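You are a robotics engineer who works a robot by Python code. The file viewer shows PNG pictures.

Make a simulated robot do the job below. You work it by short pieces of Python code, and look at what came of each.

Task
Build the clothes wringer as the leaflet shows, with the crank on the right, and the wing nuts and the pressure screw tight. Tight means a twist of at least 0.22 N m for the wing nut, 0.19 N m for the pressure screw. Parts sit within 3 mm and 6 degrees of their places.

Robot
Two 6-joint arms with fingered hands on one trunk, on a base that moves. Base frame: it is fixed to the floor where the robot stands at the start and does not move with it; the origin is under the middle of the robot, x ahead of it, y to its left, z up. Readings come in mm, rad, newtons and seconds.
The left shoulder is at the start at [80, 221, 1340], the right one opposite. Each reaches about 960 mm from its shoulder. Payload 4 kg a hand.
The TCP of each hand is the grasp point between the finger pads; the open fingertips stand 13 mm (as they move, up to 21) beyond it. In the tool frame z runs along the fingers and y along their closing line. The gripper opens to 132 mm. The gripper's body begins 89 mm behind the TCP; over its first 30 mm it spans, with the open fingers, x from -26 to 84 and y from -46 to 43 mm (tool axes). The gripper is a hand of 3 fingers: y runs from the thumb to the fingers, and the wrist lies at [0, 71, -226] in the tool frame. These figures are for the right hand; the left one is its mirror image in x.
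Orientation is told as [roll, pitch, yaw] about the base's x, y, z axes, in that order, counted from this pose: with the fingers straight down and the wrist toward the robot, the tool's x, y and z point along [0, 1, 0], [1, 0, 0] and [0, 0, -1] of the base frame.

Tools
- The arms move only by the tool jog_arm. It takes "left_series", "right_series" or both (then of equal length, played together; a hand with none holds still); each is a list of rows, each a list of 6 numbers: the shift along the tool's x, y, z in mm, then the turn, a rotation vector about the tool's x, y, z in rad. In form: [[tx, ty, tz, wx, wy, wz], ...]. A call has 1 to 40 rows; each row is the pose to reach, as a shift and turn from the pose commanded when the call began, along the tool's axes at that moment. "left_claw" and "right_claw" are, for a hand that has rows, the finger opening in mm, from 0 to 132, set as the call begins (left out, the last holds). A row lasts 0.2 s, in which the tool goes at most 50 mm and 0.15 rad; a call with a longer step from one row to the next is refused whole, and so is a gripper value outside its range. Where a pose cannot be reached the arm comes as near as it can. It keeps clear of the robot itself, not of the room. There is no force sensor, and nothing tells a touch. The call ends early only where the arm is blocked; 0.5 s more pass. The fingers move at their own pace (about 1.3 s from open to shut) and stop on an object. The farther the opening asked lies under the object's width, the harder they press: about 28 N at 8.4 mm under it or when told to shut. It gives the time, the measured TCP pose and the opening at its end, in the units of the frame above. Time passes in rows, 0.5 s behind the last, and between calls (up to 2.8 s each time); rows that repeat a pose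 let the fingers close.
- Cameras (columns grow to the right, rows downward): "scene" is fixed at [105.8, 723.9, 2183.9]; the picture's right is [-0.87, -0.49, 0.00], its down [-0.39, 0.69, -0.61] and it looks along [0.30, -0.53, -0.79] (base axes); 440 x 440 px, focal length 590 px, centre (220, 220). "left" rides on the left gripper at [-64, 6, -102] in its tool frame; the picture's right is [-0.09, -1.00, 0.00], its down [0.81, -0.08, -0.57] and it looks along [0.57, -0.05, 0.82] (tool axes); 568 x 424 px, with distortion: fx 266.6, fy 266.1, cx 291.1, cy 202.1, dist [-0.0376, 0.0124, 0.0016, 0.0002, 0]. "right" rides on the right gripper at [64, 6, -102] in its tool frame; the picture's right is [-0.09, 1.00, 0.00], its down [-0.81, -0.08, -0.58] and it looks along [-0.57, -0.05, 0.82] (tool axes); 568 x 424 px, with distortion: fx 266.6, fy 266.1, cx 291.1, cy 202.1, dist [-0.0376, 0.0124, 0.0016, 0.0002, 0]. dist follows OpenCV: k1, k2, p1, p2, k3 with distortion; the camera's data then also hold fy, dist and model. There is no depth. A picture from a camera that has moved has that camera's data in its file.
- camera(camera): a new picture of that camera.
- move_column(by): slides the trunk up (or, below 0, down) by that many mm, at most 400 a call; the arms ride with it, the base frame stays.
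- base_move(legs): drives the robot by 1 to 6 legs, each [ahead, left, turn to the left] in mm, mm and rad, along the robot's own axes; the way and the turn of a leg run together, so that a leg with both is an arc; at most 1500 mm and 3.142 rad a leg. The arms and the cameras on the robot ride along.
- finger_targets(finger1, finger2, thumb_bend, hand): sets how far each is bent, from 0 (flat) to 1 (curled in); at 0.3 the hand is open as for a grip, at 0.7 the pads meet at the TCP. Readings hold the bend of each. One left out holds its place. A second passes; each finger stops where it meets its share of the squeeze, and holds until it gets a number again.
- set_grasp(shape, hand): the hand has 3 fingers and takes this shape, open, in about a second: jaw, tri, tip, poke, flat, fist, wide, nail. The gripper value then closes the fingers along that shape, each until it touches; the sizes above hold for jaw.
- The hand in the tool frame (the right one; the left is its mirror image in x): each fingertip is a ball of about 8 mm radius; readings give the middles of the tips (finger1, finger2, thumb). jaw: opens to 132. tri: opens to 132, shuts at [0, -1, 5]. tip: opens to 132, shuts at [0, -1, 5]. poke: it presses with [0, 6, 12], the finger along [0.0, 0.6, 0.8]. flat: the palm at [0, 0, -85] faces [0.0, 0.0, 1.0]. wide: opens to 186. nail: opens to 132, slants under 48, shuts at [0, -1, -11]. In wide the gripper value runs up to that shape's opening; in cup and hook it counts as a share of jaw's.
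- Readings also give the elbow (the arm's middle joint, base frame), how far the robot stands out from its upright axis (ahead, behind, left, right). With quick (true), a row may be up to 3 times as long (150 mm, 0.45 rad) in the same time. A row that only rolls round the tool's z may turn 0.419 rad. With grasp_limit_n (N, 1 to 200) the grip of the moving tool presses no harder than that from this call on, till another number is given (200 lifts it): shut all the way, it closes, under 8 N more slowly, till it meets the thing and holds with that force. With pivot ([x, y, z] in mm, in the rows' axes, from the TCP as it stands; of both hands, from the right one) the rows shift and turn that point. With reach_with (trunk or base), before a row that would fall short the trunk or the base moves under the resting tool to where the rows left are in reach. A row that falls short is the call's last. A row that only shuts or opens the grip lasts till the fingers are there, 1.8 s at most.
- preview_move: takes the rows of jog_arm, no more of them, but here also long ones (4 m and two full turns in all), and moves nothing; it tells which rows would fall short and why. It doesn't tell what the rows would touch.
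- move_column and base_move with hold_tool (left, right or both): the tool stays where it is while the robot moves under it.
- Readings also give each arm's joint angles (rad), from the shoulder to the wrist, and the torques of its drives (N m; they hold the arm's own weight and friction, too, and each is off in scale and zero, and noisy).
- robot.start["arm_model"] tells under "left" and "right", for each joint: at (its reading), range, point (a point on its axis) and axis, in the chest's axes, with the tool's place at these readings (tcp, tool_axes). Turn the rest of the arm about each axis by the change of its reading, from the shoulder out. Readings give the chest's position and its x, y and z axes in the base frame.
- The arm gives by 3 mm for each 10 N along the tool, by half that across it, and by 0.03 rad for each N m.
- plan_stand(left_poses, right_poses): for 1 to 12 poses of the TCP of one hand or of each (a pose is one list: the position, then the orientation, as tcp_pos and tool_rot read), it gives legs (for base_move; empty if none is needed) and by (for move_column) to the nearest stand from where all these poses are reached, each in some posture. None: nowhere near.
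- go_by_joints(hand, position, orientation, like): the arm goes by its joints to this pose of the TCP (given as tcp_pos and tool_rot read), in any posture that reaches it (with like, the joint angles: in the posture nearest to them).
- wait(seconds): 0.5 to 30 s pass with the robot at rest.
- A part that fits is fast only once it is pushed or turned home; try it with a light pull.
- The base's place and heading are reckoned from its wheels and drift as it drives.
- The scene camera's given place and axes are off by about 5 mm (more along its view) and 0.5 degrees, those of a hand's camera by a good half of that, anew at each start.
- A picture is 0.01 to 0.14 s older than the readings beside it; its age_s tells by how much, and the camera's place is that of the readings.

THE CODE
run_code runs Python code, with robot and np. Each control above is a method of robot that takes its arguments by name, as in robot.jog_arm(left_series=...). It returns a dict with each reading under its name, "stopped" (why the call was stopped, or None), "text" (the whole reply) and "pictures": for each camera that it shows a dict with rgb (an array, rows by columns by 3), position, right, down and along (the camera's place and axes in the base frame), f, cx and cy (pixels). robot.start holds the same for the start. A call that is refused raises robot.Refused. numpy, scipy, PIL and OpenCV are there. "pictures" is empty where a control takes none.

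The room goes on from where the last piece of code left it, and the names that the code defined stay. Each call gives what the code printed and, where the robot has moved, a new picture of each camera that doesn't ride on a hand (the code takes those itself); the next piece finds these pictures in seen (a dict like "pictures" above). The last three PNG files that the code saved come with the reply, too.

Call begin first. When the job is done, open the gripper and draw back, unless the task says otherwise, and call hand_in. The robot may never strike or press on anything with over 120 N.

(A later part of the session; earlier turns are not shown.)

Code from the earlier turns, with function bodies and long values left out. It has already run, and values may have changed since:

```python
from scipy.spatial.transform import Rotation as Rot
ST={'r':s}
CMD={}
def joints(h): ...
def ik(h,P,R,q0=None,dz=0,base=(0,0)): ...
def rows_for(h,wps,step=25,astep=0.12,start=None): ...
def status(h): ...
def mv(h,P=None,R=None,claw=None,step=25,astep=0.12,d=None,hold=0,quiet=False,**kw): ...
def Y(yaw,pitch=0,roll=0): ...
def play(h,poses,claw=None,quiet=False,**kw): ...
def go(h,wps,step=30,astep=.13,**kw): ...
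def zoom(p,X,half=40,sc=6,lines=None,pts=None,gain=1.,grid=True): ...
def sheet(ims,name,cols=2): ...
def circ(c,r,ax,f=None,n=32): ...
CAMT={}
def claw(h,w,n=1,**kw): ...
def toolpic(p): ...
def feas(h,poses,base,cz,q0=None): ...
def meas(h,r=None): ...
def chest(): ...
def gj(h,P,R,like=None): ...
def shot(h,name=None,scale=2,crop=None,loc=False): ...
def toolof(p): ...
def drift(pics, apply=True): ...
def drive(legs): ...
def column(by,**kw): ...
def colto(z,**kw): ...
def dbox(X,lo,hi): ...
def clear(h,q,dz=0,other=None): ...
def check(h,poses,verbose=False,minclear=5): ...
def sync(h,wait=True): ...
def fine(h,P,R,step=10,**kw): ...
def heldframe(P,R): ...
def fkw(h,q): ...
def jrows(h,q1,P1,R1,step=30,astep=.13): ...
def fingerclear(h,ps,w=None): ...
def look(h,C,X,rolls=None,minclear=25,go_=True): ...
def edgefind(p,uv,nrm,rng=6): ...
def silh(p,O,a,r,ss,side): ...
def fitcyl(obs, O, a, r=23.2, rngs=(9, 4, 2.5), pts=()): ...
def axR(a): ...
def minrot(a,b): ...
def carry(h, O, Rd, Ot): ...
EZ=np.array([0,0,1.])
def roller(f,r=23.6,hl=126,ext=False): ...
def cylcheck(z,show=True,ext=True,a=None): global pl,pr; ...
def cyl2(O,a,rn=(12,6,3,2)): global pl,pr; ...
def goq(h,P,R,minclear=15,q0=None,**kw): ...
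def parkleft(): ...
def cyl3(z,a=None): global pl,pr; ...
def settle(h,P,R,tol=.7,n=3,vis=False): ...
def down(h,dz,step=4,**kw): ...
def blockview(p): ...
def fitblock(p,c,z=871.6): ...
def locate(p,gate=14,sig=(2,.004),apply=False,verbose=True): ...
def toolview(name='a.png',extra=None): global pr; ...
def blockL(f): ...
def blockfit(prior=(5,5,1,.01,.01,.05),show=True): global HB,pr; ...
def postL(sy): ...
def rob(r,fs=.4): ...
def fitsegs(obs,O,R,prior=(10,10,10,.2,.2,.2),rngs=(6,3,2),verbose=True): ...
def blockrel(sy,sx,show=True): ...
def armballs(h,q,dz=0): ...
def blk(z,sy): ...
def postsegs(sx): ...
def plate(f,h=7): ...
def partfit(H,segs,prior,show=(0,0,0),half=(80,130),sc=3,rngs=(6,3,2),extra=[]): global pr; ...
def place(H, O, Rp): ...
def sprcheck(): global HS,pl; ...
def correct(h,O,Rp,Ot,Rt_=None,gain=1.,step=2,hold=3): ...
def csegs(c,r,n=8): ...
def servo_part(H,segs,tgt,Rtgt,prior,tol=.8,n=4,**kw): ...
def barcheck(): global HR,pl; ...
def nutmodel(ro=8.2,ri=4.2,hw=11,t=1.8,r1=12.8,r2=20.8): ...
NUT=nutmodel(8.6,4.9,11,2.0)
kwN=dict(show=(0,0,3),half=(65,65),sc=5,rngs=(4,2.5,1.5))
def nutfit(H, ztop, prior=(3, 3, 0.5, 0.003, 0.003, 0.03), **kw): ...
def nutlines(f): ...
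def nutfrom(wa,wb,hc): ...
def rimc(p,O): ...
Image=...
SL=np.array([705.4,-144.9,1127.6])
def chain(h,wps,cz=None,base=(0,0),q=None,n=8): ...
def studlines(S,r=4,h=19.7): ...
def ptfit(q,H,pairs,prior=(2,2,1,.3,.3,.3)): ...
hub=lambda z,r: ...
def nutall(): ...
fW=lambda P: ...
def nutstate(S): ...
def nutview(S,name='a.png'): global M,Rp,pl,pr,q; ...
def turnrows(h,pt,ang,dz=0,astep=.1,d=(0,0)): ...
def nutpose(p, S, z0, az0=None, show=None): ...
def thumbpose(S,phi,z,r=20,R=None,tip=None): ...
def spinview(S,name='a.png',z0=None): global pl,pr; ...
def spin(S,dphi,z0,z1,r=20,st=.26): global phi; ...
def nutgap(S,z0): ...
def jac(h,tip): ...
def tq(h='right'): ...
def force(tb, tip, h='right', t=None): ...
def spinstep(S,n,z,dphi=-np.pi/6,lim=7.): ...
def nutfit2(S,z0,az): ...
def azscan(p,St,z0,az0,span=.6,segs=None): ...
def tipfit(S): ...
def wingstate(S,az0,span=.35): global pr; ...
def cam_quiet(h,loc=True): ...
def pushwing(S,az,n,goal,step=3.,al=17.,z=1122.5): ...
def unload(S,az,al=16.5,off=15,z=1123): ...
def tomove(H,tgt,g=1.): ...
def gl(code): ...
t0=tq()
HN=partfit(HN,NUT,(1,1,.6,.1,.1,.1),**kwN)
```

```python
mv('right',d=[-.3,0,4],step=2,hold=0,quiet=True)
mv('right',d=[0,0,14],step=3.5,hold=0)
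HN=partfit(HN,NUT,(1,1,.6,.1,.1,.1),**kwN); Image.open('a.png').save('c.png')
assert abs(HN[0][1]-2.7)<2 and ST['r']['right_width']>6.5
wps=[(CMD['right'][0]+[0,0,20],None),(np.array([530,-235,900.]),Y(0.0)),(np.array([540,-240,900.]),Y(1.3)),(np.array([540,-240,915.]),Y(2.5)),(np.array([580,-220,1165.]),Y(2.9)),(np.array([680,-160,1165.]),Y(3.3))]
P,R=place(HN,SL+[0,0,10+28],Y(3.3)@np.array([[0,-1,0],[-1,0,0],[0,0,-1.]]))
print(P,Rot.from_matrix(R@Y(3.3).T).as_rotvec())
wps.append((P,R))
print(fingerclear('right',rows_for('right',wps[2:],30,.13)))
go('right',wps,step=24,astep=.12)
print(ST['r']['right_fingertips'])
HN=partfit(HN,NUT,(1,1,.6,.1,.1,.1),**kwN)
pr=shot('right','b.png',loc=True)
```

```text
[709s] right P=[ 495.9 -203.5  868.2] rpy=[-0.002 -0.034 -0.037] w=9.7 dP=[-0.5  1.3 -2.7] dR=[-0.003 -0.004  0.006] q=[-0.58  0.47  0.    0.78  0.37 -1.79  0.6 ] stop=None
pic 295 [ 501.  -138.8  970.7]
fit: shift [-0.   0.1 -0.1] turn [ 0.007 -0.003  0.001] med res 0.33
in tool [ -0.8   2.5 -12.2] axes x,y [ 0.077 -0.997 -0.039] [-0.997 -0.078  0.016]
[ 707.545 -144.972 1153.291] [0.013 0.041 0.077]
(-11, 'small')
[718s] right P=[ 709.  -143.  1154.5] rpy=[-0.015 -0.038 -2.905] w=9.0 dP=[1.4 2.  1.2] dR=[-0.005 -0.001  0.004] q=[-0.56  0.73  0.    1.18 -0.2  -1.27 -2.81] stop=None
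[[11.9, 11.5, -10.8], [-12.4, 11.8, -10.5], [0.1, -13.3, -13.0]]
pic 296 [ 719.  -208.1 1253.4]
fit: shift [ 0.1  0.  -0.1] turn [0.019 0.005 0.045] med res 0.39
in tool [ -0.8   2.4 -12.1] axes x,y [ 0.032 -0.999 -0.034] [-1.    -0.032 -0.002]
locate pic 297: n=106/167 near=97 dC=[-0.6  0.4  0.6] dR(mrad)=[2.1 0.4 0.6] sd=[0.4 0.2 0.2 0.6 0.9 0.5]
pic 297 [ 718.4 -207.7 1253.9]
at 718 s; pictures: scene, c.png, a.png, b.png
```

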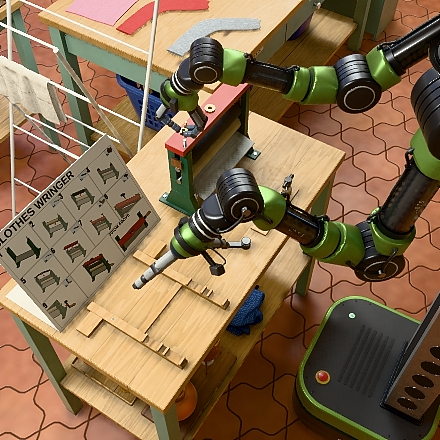

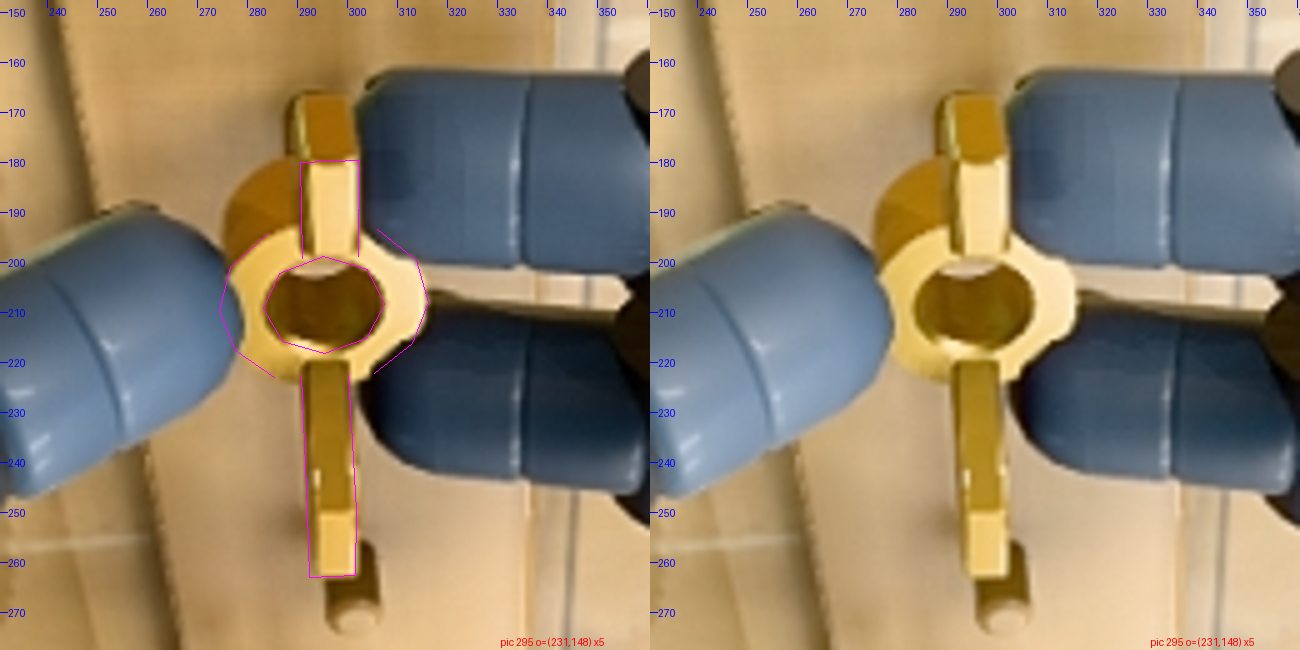

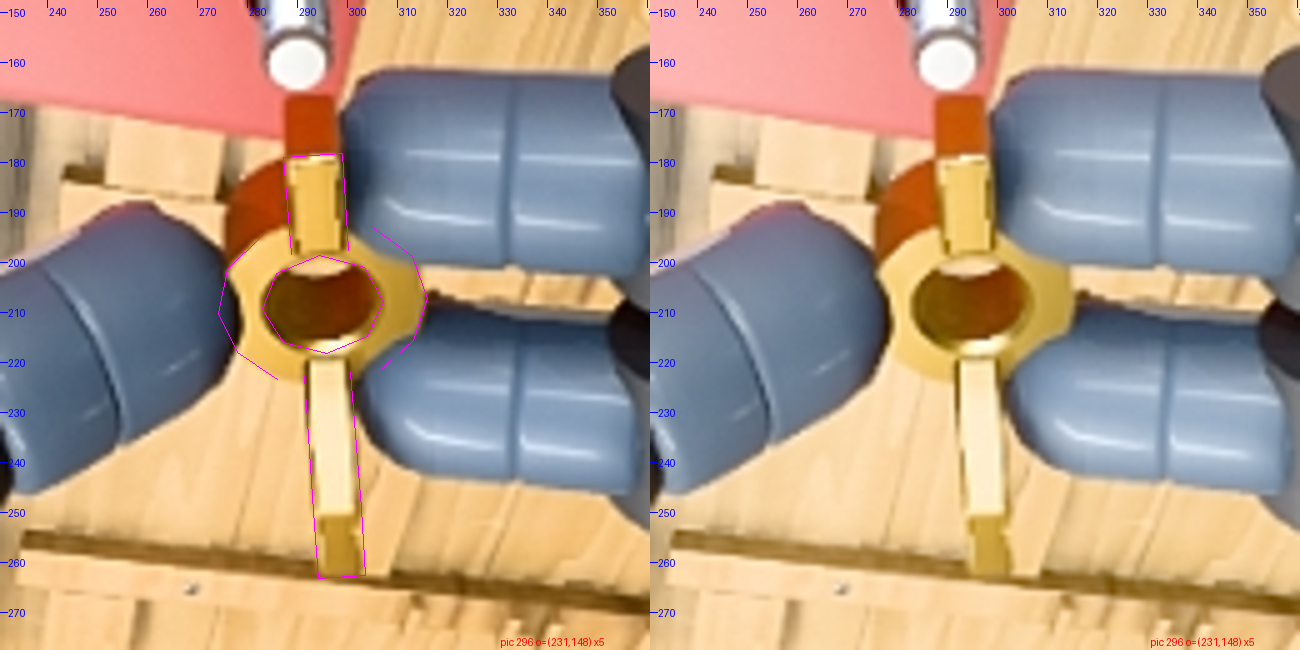

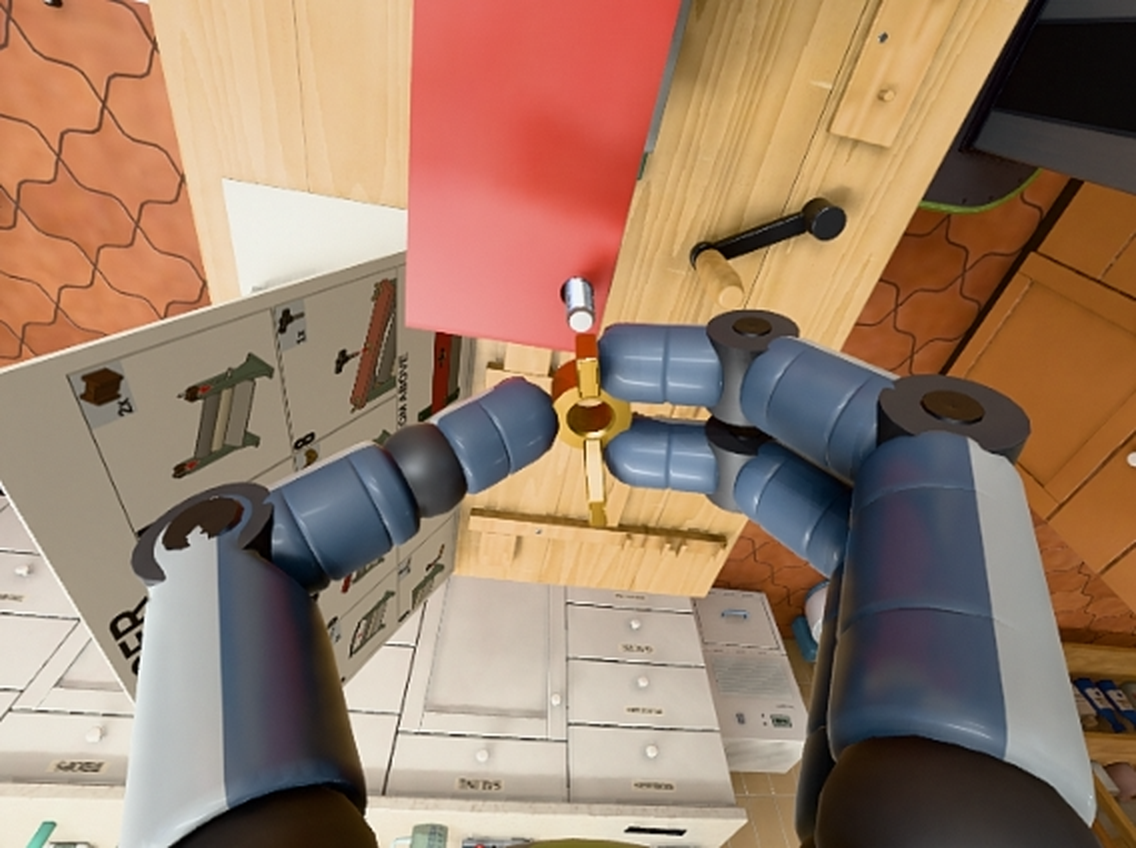

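```python
St=tipfit(SL); print(St-SL)
c=CAMT['right'][0]; HN=(c+(HN[0]-c)*(-12.5-c[2])/(HN[0][2]-c[2]),HN[1]); print(HN[0])
M,Rp=nutstate(St)
Rd=minrot(Rp[:,2],EZ); Pt,Rt=toolof(pr); P,R=CMD['right']
Pn=P+(St+[0,0,3]-M)+(Rd-np.eye(3))@(Pt-M); print(Pn-P)
ps=rows_for('right',[(Pn+[0,0,12],Rd@R),(Pn,Rd@R)],5,.03)
play('right',ps+[ps[-1]]*2)
def nutview(S,name='a.png'):
    global pr,M,Rp
    pr=cam_quiet('right')
    print(ST['r']['right_fingertips'],ST['r']['right_joint torques'])
    M,Rp=nutstate(S); O=M+10*Rp[:,2]; nl=[O+L@Rp.T for L in nutall()]; sl=[circ(S,4,2,f=fW),circ(S-[0,0,19.7],4,2,f=fW)]
    ims=[zoom(pr,(297,210),(40,60),5,lines=sl+nl),zoom(pr,(297,210),(40,60),5,gain=.8)]
    sheet(ims,name,2); return ims
_=nutview(St)
```

```text
[-0.266 -0.185  0.   ]
[ -0.498   2.459 -12.5  ]
nut axis in map [ 0.007 -0.012  1.   ] mouth - stud [-1.3  2.9 28.3]
[  1.302  -2.949 -25.254]
[720s] right P=[ 709.2 -145.4 1126.6] rpy=[-0.006 -0.04  -2.908] w=9.3 dP=[ 0.3  2.5 -1.4] dR=[-0.003  0.006  0.001] q=[-0.56  0.71  0.    1.14 -0.21 -1.21 -2.8 ] stop=None
[[12.0, 12.6, -11.0], [-12.1, 11.4, -9.4], [0.1, -13.3, -13.0]] [-0.3, 21.16, 0.91, 7.09, -0.03, 0.69, 0.01]
nut axis in map [ 0.002 -0.004  1.   ] mouth - stud [-0.2 -0.5  2. ]
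at 720 s; pictures: scene, a.png
```

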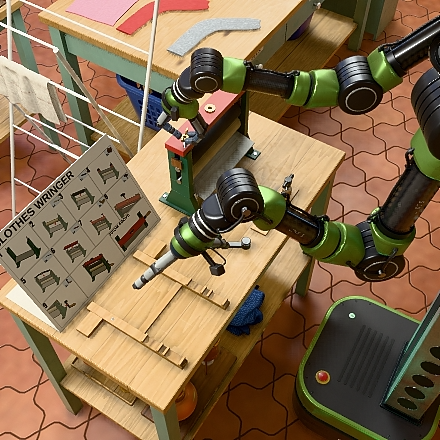

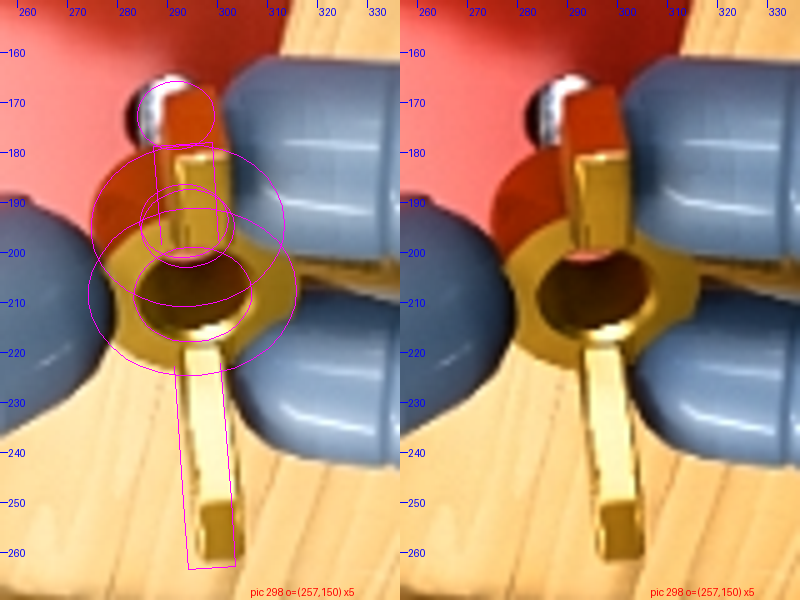

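```python
q=toolpic(pr)
sheet([zoom(q,(298,185),(32,40),10,gain=1.1),zoom(q,(298,235),(32,40),10,gain=1.)],'a.png')
```

```text
at 720 s; pictures: a.png
```

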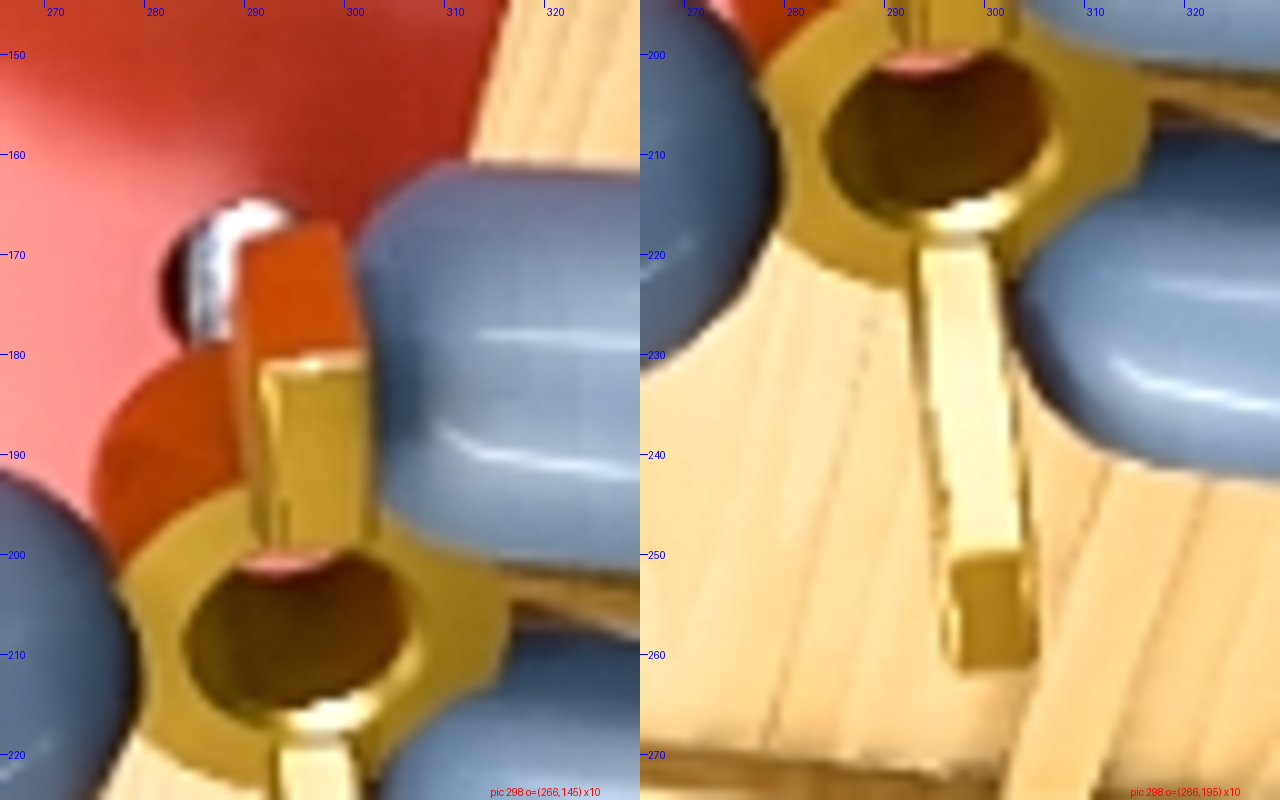

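```python
pairs=[((2,-20.8,11),(291.5,181)),((-2,-20.8,11),(302.3,179.7)),((2,-12.8,11),(292.7,199.8)),((-2,-12.8,11),(303.2,199)),
((2,12.8,11),(296.2,250.2)),((-2,12.8,11),(304.5,249.5)),((2,20.8,11),(297,261.7)),((-2,20.8,11),(305.2,261.3)),((0,0,0),(296,208.3)),((0,0,0),(296,208.3)),((8.65,0,-10),(274.5,193.5))]
HN=ptfit(q,HN,pairs,prior=(.6,2,.4,.3,.3,.3))
M,Rp=nutstate(St); O=M+10*Rp[:,2]; nl=[O+L@Rp.T for L in nutall()]; sl=[circ(St,4,2,f=fW),circ(St-[0,0,19.7],4,2,f=fW)]
sheet([zoom(pr,(297,210),(40,60),8,lines=sl+nl)],'a.png',1)
```

```text
res [-0.6 -0.   0.7  0.2 -0.5  0.3  0.4  0.  -0.9 -0.7  0.6 -1.  -0.8  0.4  0.3 -0.1  0.4 -0.4  0.4 -0.4  0.2  1.8]
in tool [  0.3   3.  -13. ] axis [-0.062  0.076 -0.996] wing [-0.998 -0.042  0.055]
nut axis in map [-0.052  0.043  0.998] mouth - stud [ 0.  -1.9  2.6]
at 720 s; pictures: a.png
```

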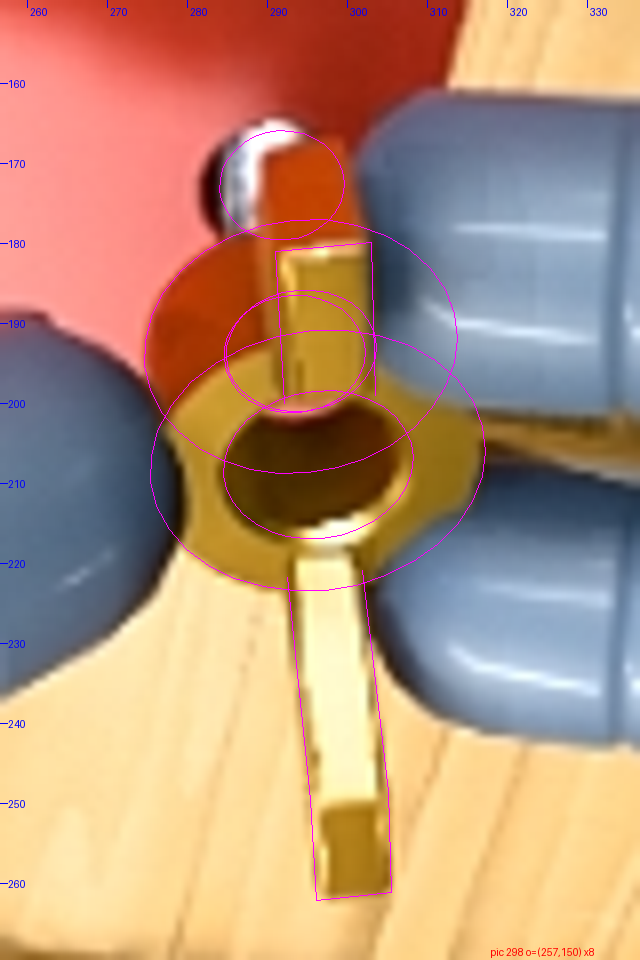

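```python
c=CAMT['right'][0]; HN=(c+(HN[0]-c)*(-12.3-c[2])/(HN[0][2]-c[2]),HN[1])
M,Rp=nutstate(St)
Rd=minrot(Rp[:,2],EZ); Pt,Rt=toolof(pr); P,R=CMD['right']
Pn=P+(St+[0.2,-.4,2.5]-M)+(Rd-np.eye(3))@(Pt-M); print(Pn-P)
ps=rows_for('right',[(Pn,Rd@R)],2,.017)
play('right',ps+[ps[-1]]*2)
_=nutview(St)
```

```text
nut axis in map [-0.052  0.043  0.998] mouth - stud [-0.1 -1.4  1.8]
[0.178 1.082 0.614]
[721s] right P=[ 707.2 -145.1 1127.5] rpy=[-0.056 -0.075 -2.905] w=9.2 dP=[-1.9  1.7 -1.2] dR=[-0.005 -0.     0.001] q=[-0.54  0.73  0.    1.11 -0.14 -1.23 -2.81] stop=None
[[12.0, 12.6, -11.0], [-12.4, 11.7, -10.6], [0.1, -13.3, -13.0]] [-0.35, 21.51, 0.91, 7.64, 0.02, 0.61, -0.01]
nut axis in map [-0.002  0.004  1.   ] mouth - stud [-0.3 -0.1  2.8]
at 721 s; pictures: scene, a.png
```

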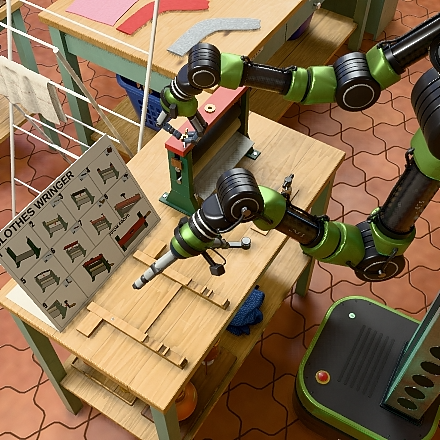

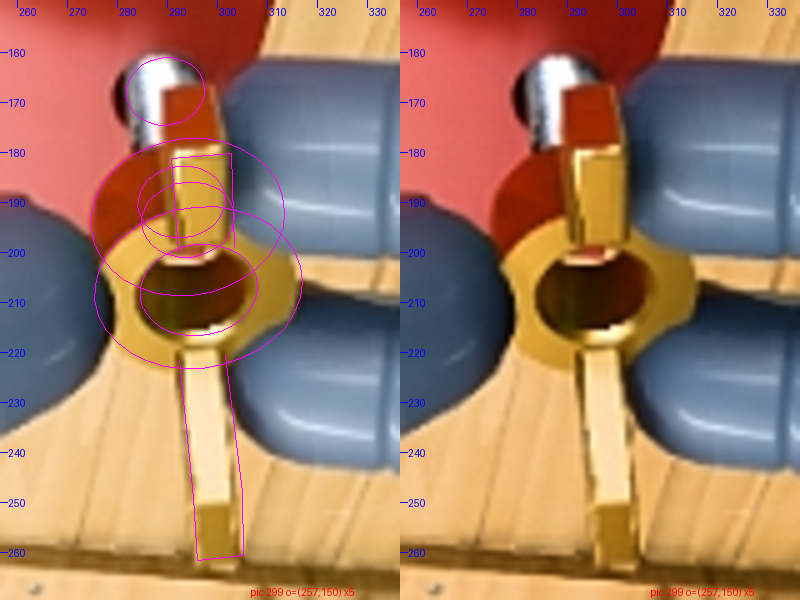

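```python
ims=[]
for d in ([.3,0,-2],[0,0,-2]):
    mv('right',d=d,step=.8,hold=1); ims+=nutview(St)
sheet(ims,'a.png',4)
```

```text
[722s] right P=[ 708.5 -145.  1126.4] rpy=[-0.056 -0.073 -2.905] w=8.9 dP=[-0.9  1.8 -0.3] dR=[-0.005 -0.002  0.001] q=[-0.54  0.73  0.    1.1  -0.14 -1.22 -2.81] stop=None
[[12.2, 10.9, -10.8], [-12.4, 11.7, -10.6], [0.1, -13.3, -13.0]] [-0.04, 21.64, 0.68, 7.24, 0.12, 0.66, -0.07]
nut axis in map [-0.002  0.004  1.   ] mouth - stud [0.7 0.5 1.3]
[723s] right P=[ 708.9 -144.8 1124.5] rpy=[-0.056 -0.073 -2.905] w=9.4 dP=[-0.5  2.  -0.2] dR=[-0.005 -0.002  0.001] q=[-0.54  0.73  0.    1.1  -0.14 -1.21 -2.81] stop=None
[[12.2, 10.9, -10.8], [-12.4, 11.7, -10.6], [0.1, -13.3, -13.0]] [-0.45, 21.64, 0.99, 7.1, 0.02, 0.93, 0.07]
nut axis in map [-0.003  0.004  1.   ] mouth - stud [ 0.5 -0.  -0.3]
at 723 s; pictures: scene, a.png
```

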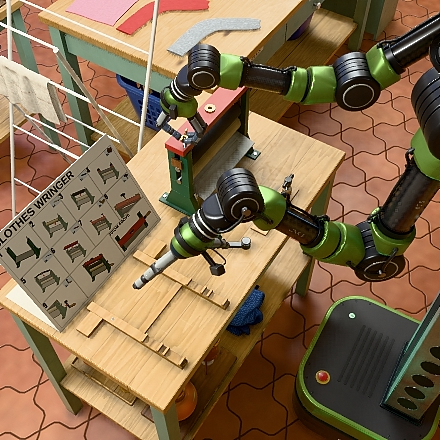

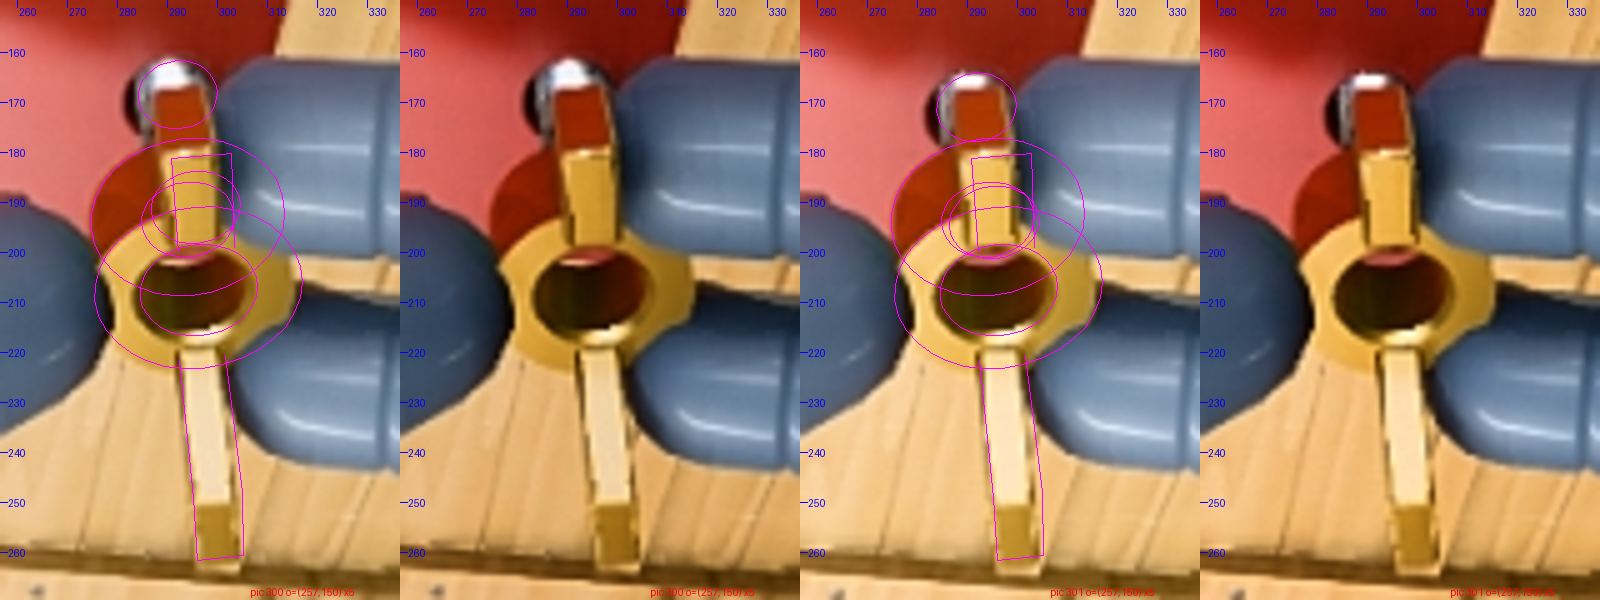

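```python
sl=[circ(St,4,2,f=fW),circ(St,3,2,f=fW),circ(St-[0,0,19.7],4,2,f=fW)]
sheet([zoom(299,(295,190),(20,32),11,gain=1.6),zoom(300,(295,190),(20,32),11,gain=1.6),zoom(301,(295,190),(20,32),11,gain=1.6),zoom(301,(295,190),(20,32),11,gain=1.6,lines=sl)],'a.png',4)
```

```text
at 723 s; pictures: a.png
```

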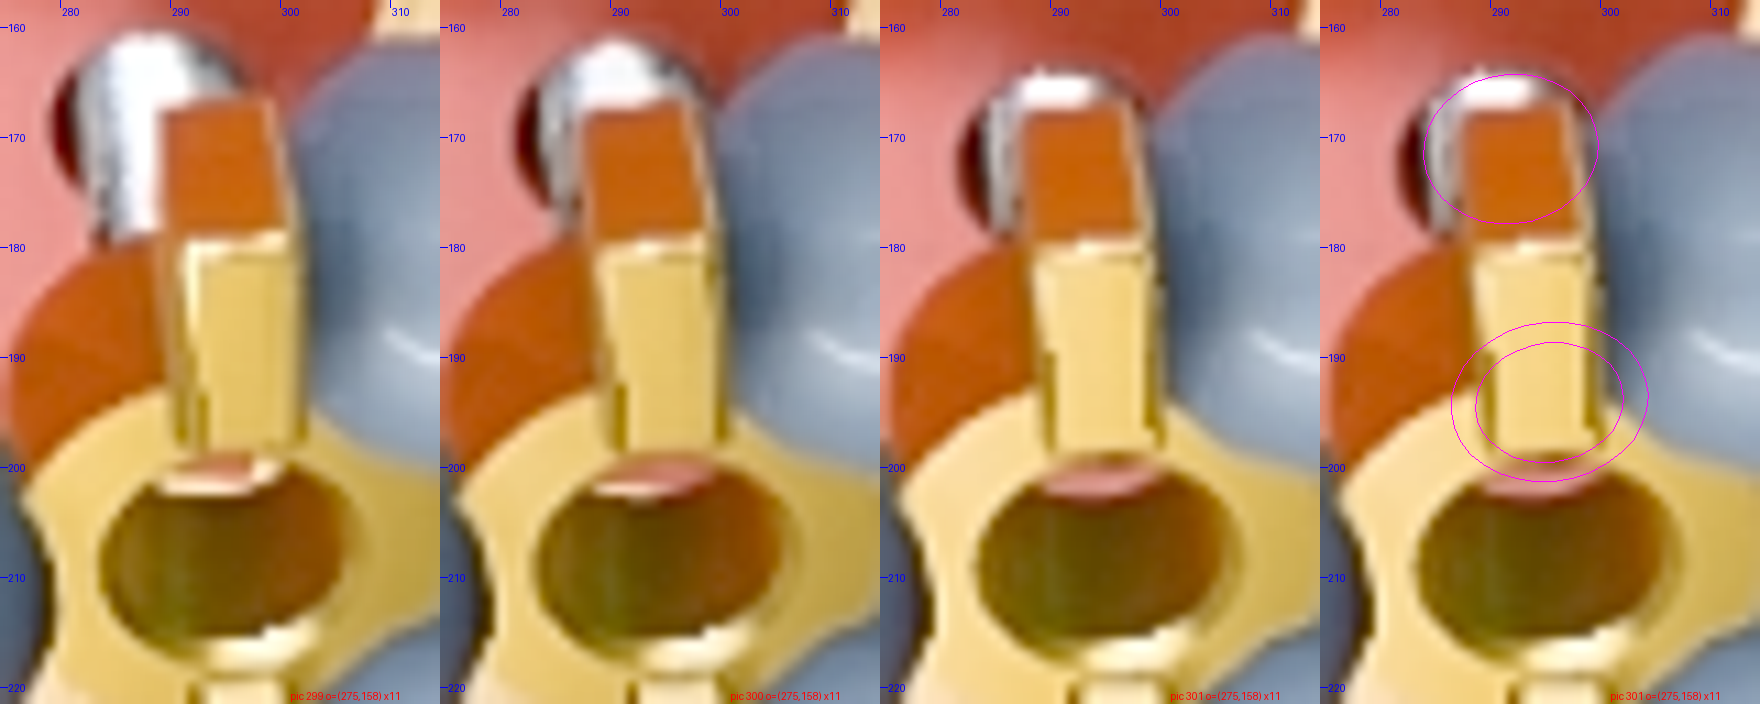

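```python
ims=[]
for d in ([-.4,-.5,-1.2],[0,0,-1.6]):
    mv('right',d=d,step=.8,hold=1); ims+=nutview(St)
sheet(ims,'a.png',4)
```

```text
[724s] right P=[ 709.  -145.1 1124. ] rpy=[-0.056 -0.073 -2.905] w=9.4 dP=[0.  2.2 0.5] dR=[-0.005 -0.002  0.001] q=[-0.54  0.73  0.    1.1  -0.14 -1.21 -2.81] stop=None
[[12.1, 12.2, -11.4], [-12.4, 11.7, -10.6], [-0.2, -15.2, -11.0]] [0.13, 20.51, 0.82, 7.12, -0.01, 0.69, -0.05]
nut axis in map [-0.003  0.003  1.   ] mouth - stud [ 1.  -0.4 -0.7]
[725s] right P=[ 709.  -144.4 1121.9] rpy=[-0.056 -0.073 -2.905] w=9.5 dP=[0.  2.9 0. ] dR=[-0.005 -0.002  0.001] q=[-0.54  0.73  0.    1.09 -0.14 -1.21 -2.81] stop=None
[[12.1, 12.2, -11.4], [-12.4, 11.7, -10.6], [-0.2, -15.2, -11.0]] [-0.86, 22.07, 0.83, 7.21, 0.05, 0.98, 0.1]
nut axis in map [-0.002  0.004  1.   ] mouth - stud [ 0.8  0.  -3. ]
at 725 s; pictures: scene, a.png
```

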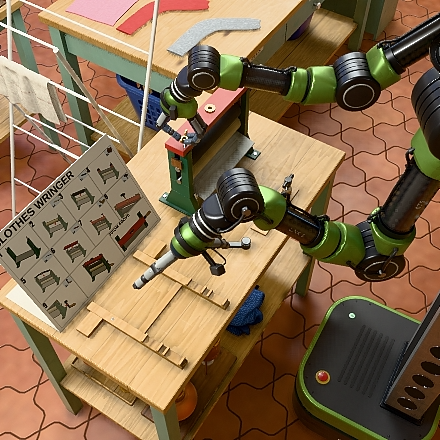

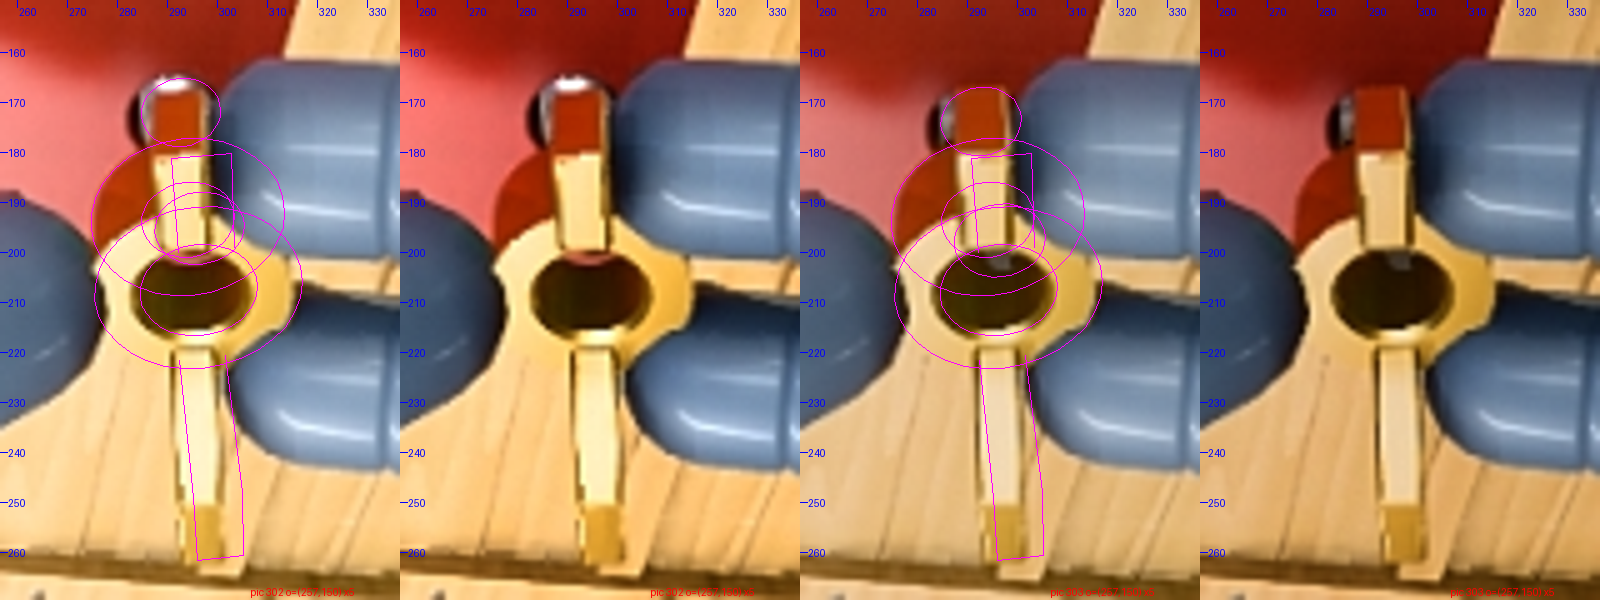

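```python
ims=[]
for d in ([-1.1,-.2,-2],[0,0,-2.5]):
    mv('right',d=d,step=1,hold=1); ims+=nutview(St)
sheet(ims,'a.png',4)
```

```text
[726s] right P=[ 707.2 -145.2 1121.3] rpy=[-0.056 -0.073 -2.905] w=9.4 dP=[-0.7  2.3  1.4] dR=[-0.005 -0.002  0.001] q=[-0.54  0.72  0.    1.1  -0.14 -1.21 -2.81] stop=None
[[12.1, 12.2, -11.4], [-12.4, 11.7, -10.6], [-0.2, -15.2, -11.0]] [-0.74, 20.38, 0.6, 6.91, 0.18, 0.57, 0.07]
nut axis in map [-0.004  0.003  1.   ] mouth - stud [-1.  -0.7 -4.4]
[727s] right P=[ 706.7 -145.7 1117.8] rpy=[-0.056 -0.073 -2.905] w=9.5 dP=[-1.2  1.8  0.4] dR=[-0.005 -0.002  0.001] q=[-0.54  0.72  0.    1.09 -0.14 -1.2  -2.81] stop=None
[[12.1, 12.2, -11.4], [-12.4, 11.7, -10.6], [-0.2, -15.2, -11.0]] [-1.0, 20.22, 0.8, 6.74, 0.29, 0.52, 0.08]
nut axis in map [-0.002  0.004  1.   ] mouth - stud [-0.7  0.1 -7.1]
at 727 s; pictures: scene, a.png
```

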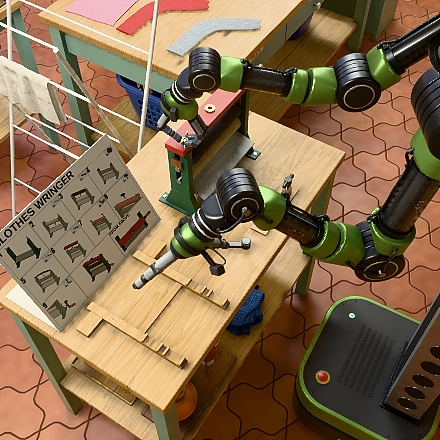

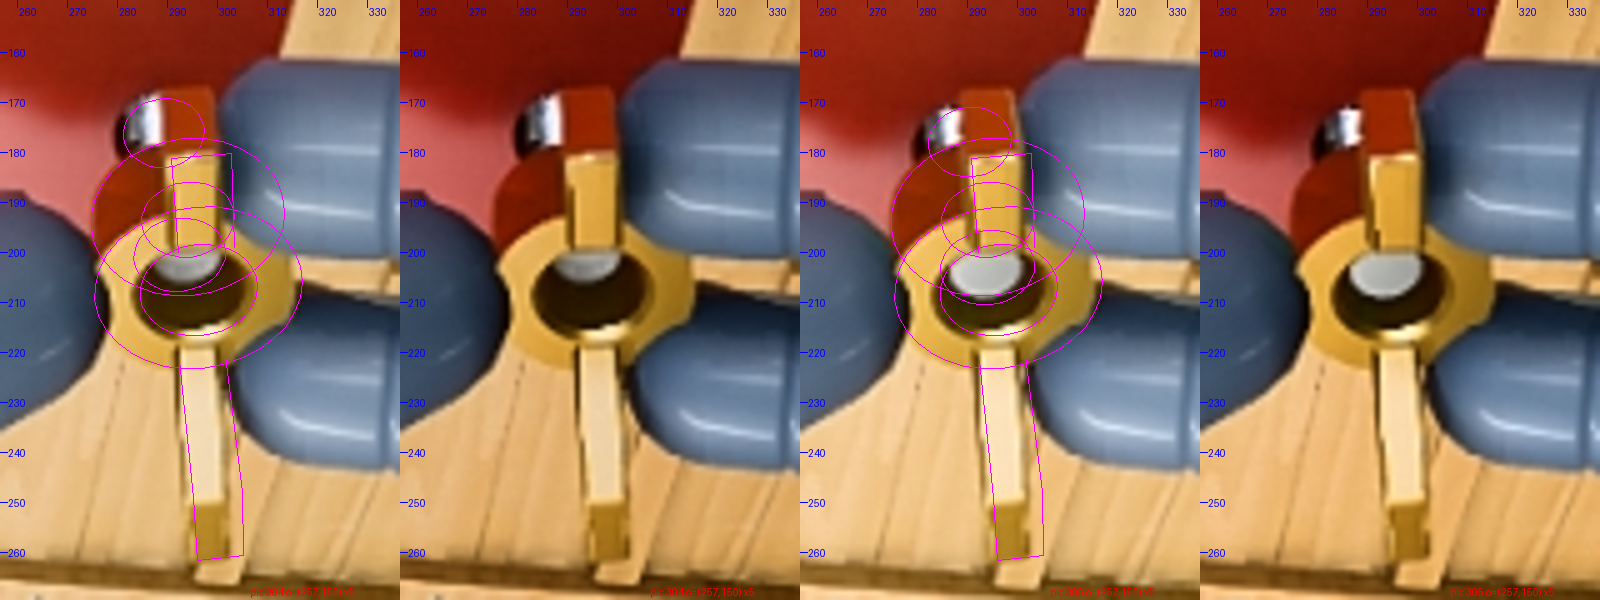

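```python
ims=[]; t0=np.array([-.5,21,.8,7.0,.1,.7,0])
for d in ([.2,0,-3],[0,0,-2.5],[0,0,-2],[0,0,-1.5],[0,0,-1.2]):
    mv('right',d=d,step=1.1,hold=1); ims+=nutview(St)[:1]
    F=force(t0,HN[0]); print('F',F.round(1))
    if F[2]<-3.3: break
sheet(ims,'a.png',5)
```

```text
[728s] right P=[ 707.5 -144.4 1113.6] rpy=[-0.056 -0.073 -2.905] w=9.5 dP=[-0.6  3.1 -0.8] dR=[-0.005 -0.002  0.001] q=[-0.54  0.72  0.    1.09 -0.14 -1.19 -2.8 ] stop=None
[[12.1, 12.2, -11.4], [-12.4, 11.7, -10.6], [-0.2, -15.2, -11.0]] [-1.23, 20.32, 0.68, 6.79, 0.18, 0.51, 0.08]
nut axis in map [-0.003  0.003  1.   ] mouth - stud [ -1.   -0.5 -11.5]
F [-1.1  0.4 -0.3]
[729s] right P=[ 707.7 -145.4 1111.3] rpy=[-0.056 -0.073 -2.905] w=9.5 dP=[-0.4  2.1 -0.6] dR=[-0.005 -0.002  0.001] q=[-0.54  0.72  0.    1.08 -0.14 -1.19 -2.8 ] stop=None
[[12.1, 12.2, -11.4], [-12.4, 11.7, -10.6], [-0.2, -15.2, -11.0]] [-0.4, 20.84, 0.88, 7.33, 0.26, 0.26, -0.06]
nut axis in map [-0.002  0.003  1.   ] mouth - stud [ -0.9  -0.7 -13.2]
F [-2.3 -1.2  1.7]
[730s] right P=[ 707.3 -145.2 1111.8] rpy=[-0.056 -0.073 -2.905] w=9.7 dP=[-0.8  2.3  1.9] dR=[-0.005 -0.002  0.001] q=[-0.54  0.72  0.    1.08 -0.14 -1.18 -2.8 ] stop=None
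[[12.1, 12.2, -11.4], [-12.4, 11.7, -10.6], [-0.1, -12.7, -13.5]] [-1.17, 20.11, 0.93, 6.37, 0.36, 0.18, 0.02]
nut axis in map [-0.003  0.004  1.   ] mouth - stud [ -0.8  -0.5 -14. ]
F [-2.5 -0.3 -0.2]
[730s] right P=[ 707.1 -145.2 1111.4] rpy=[-0.056 -0.073 -2.905] w=9.6 dP=[-1.   2.3  3. ] dR=[-0.005 -0.002  0.001] q=[-0.54  0.72  0.    1.08 -0.15 -1.18 -2.8 ] stop=None
[[12.0, 10.3, -11.1], [-12.4, 11.7, -10.6], [-0.2, -13.9, -12.9]] [-2.48, 19.1, 0.7, 5.5, 0.69, 0.27, 0.24]
nut axis in map [-0.004  0.003  1.   ] mouth - stud [ -1.3  -0.6 -14.4]
F [-2.5  2.  -2.8]
[731s] right P=[ 707.5 -145.  1109.9] rpy=[-0.053 -0.075 -2.905] w=9.7 dP=[-0.6  2.5  2.7] dR=[-0.008 -0.001  0.002] q=[-0.54  0.72  0.    1.07 -0.15 -1.18 -2.8 ] stop=None
[[12.1, 12.5, -11.5], [-12.4, 11.7, -10.6], [-0.2, -12.5, -12.9]] [-1.4, 18.23, 0.8, 6.12, 0.52, 0.45, 0.15]
nut axis in map [-0.003  0.003  1.   ] mouth - stud [ -0.7  -0.4 -14.9]
F [-1.3  1.2 -2.8]
at 731 s; pictures: scene, a.png
```

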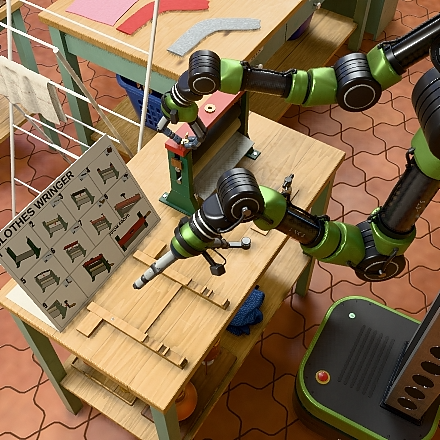

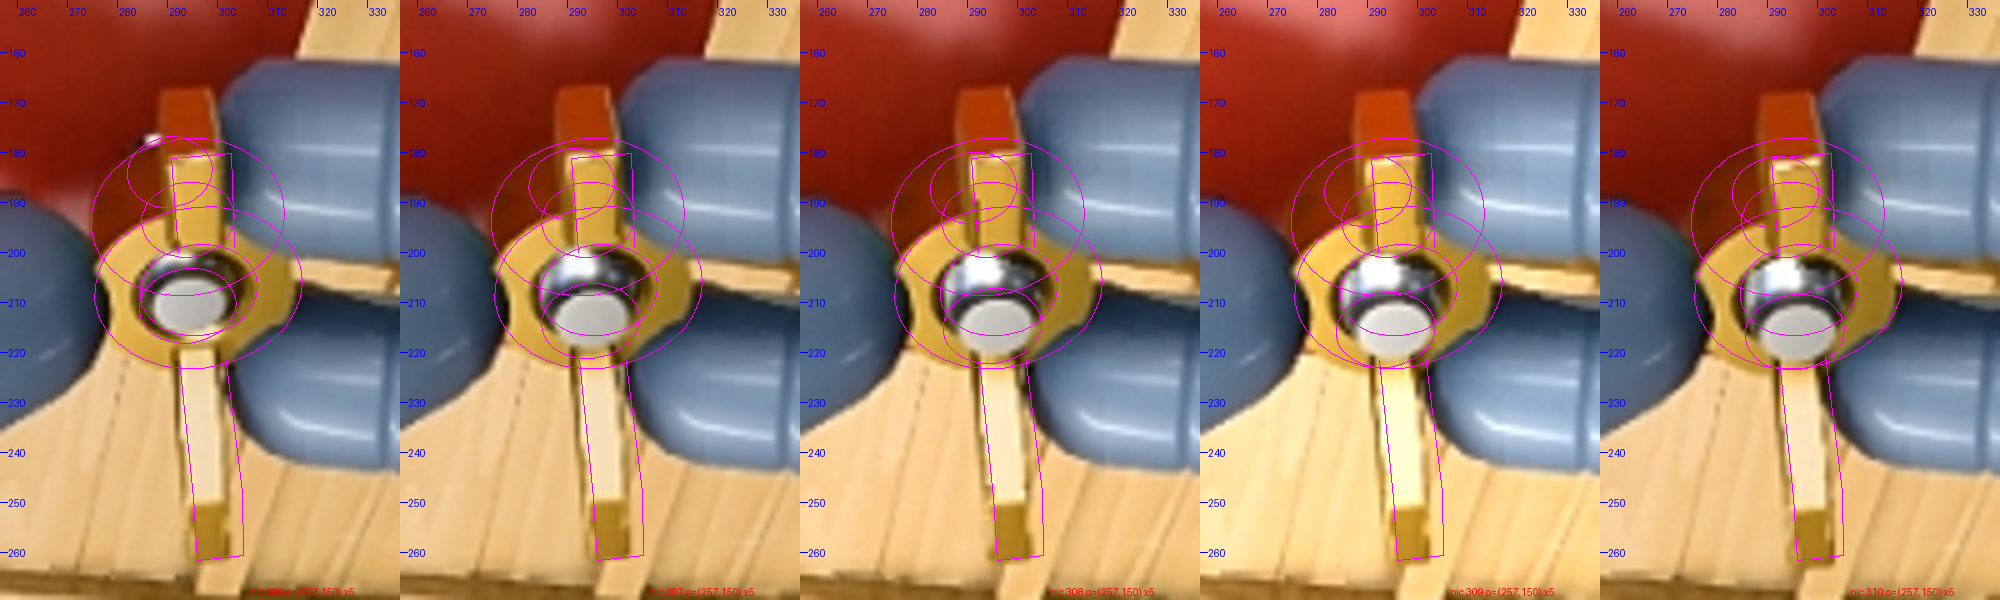

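```python
pt=np.array([-.3,2.4,-12.6])
ps=turnrows('right',pt,-1.6,-.4)
q_=joints('right'); nok=0
for i,(P,R) in enumerate(ps):
    q_,e,m=ik('right',P,R,q_)
    if e<2e-3 and m>.06 and q_[3]>.4 and nok==i: nok=i+1
print(nok,fingerclear('right',ps[:nok]),[clear('right',ik('right',*ps[i])[0]) for i in (0,nok//2,nok-1)])
ims=[]
for k in range(0,nok,5):
    pp=ps[k:min(k+5,nok)]
    play('right',pp+[pp[-1]]); ims+=nutview(St)[1:]
sheet(ims,'a.png',4)
```

```text
16 (-11, 'bar') [(68, 'sideL'), (67, 'sideL'), (67, 'sideL')]
[733s] right P=[ 707.5 -146.6 1108.1] rpy=[-0.057 -0.078  2.878] w=9.5 dP=[-0.8  1.7  1.1] dR=[-0.003  0.005  0.001] q=[-0.58  0.75  0.    1.01 -0.44 -1.3  -2.26] stop=None
[[11.6, 9.6, -11.9], [-12.4, 11.7, -10.6], [-0.2, -12.5, -12.9]] [-1.74, 19.92, 0.8, 5.67, 0.19, 0.58, 0.24]
nut axis in map [-0.001  0.002  1.   ] mouth - stud [ -1.2  -0.9 -16.9]
[734s] right P=[ 706.8 -146.8 1106.4] rpy=[-0.063 -0.068  2.38 ] w=9.5 dP=[-1.3  2.2 -0.5] dR=[-0.003 -0.006  0.003] q=[-0.61  0.82  0.    0.87 -0.6  -1.5  -1.76] stop=None
[[11.5, 9.2, -10.5], [-12.4, 11.7, -10.6], [-0.1, -12.6, -13.8]] [-1.43, 20.08, 0.78, 5.3, 0.1, 0.17, 0.12]
nut axis in map [-0.005  0.002  1.   ] mouth - stud [ -1.    0.1 -18.2]
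[736s] right P=[ 706.1 -147.1 1105.6] rpy=[-0.064 -0.07   1.879] w=9.1 dP=[-1.5  2.5 -1.2] dR=[-0.003 -0.004  0.002] q=[-0.62  0.96  0.    0.6  -0.62 -1.7  -1.27] stop=None
[[11.9, 9.9, -12.2], [-12.4, 11.7, -10.6], [0.0, -13.2, -12.9]] [0.29, 21.56, 0.85, 5.44, -0.25, 0.15, 0.12]
nut axis in map [-0.006  0.005  1.   ] mouth - stud [ -0.9   0.4 -18.9]
[737s] right P=[ 706.1 -147.1 1105.6] rpy=[-0.065 -0.068  1.783] w=9.1 dP=[-1.4  2.6 -1.2] dR=[-0.005 -0.005  0.005] q=[-0.62  1.01  0.    0.51 -0.6  -1.71 -1.17] stop=None
[[11.9, 9.9, -12.2], [-12.4, 11.7, -10.6], [0.0, -13.2, -12.9]] [0.37, 22.36, 0.84, 5.82, -0.33, 0.32, 0.22]
nut axis in map [-0.004  0.007  1.   ] mouth - stud [ -0.7   0.4 -19. ]
at 737 s; pictures: scene, a.png
```

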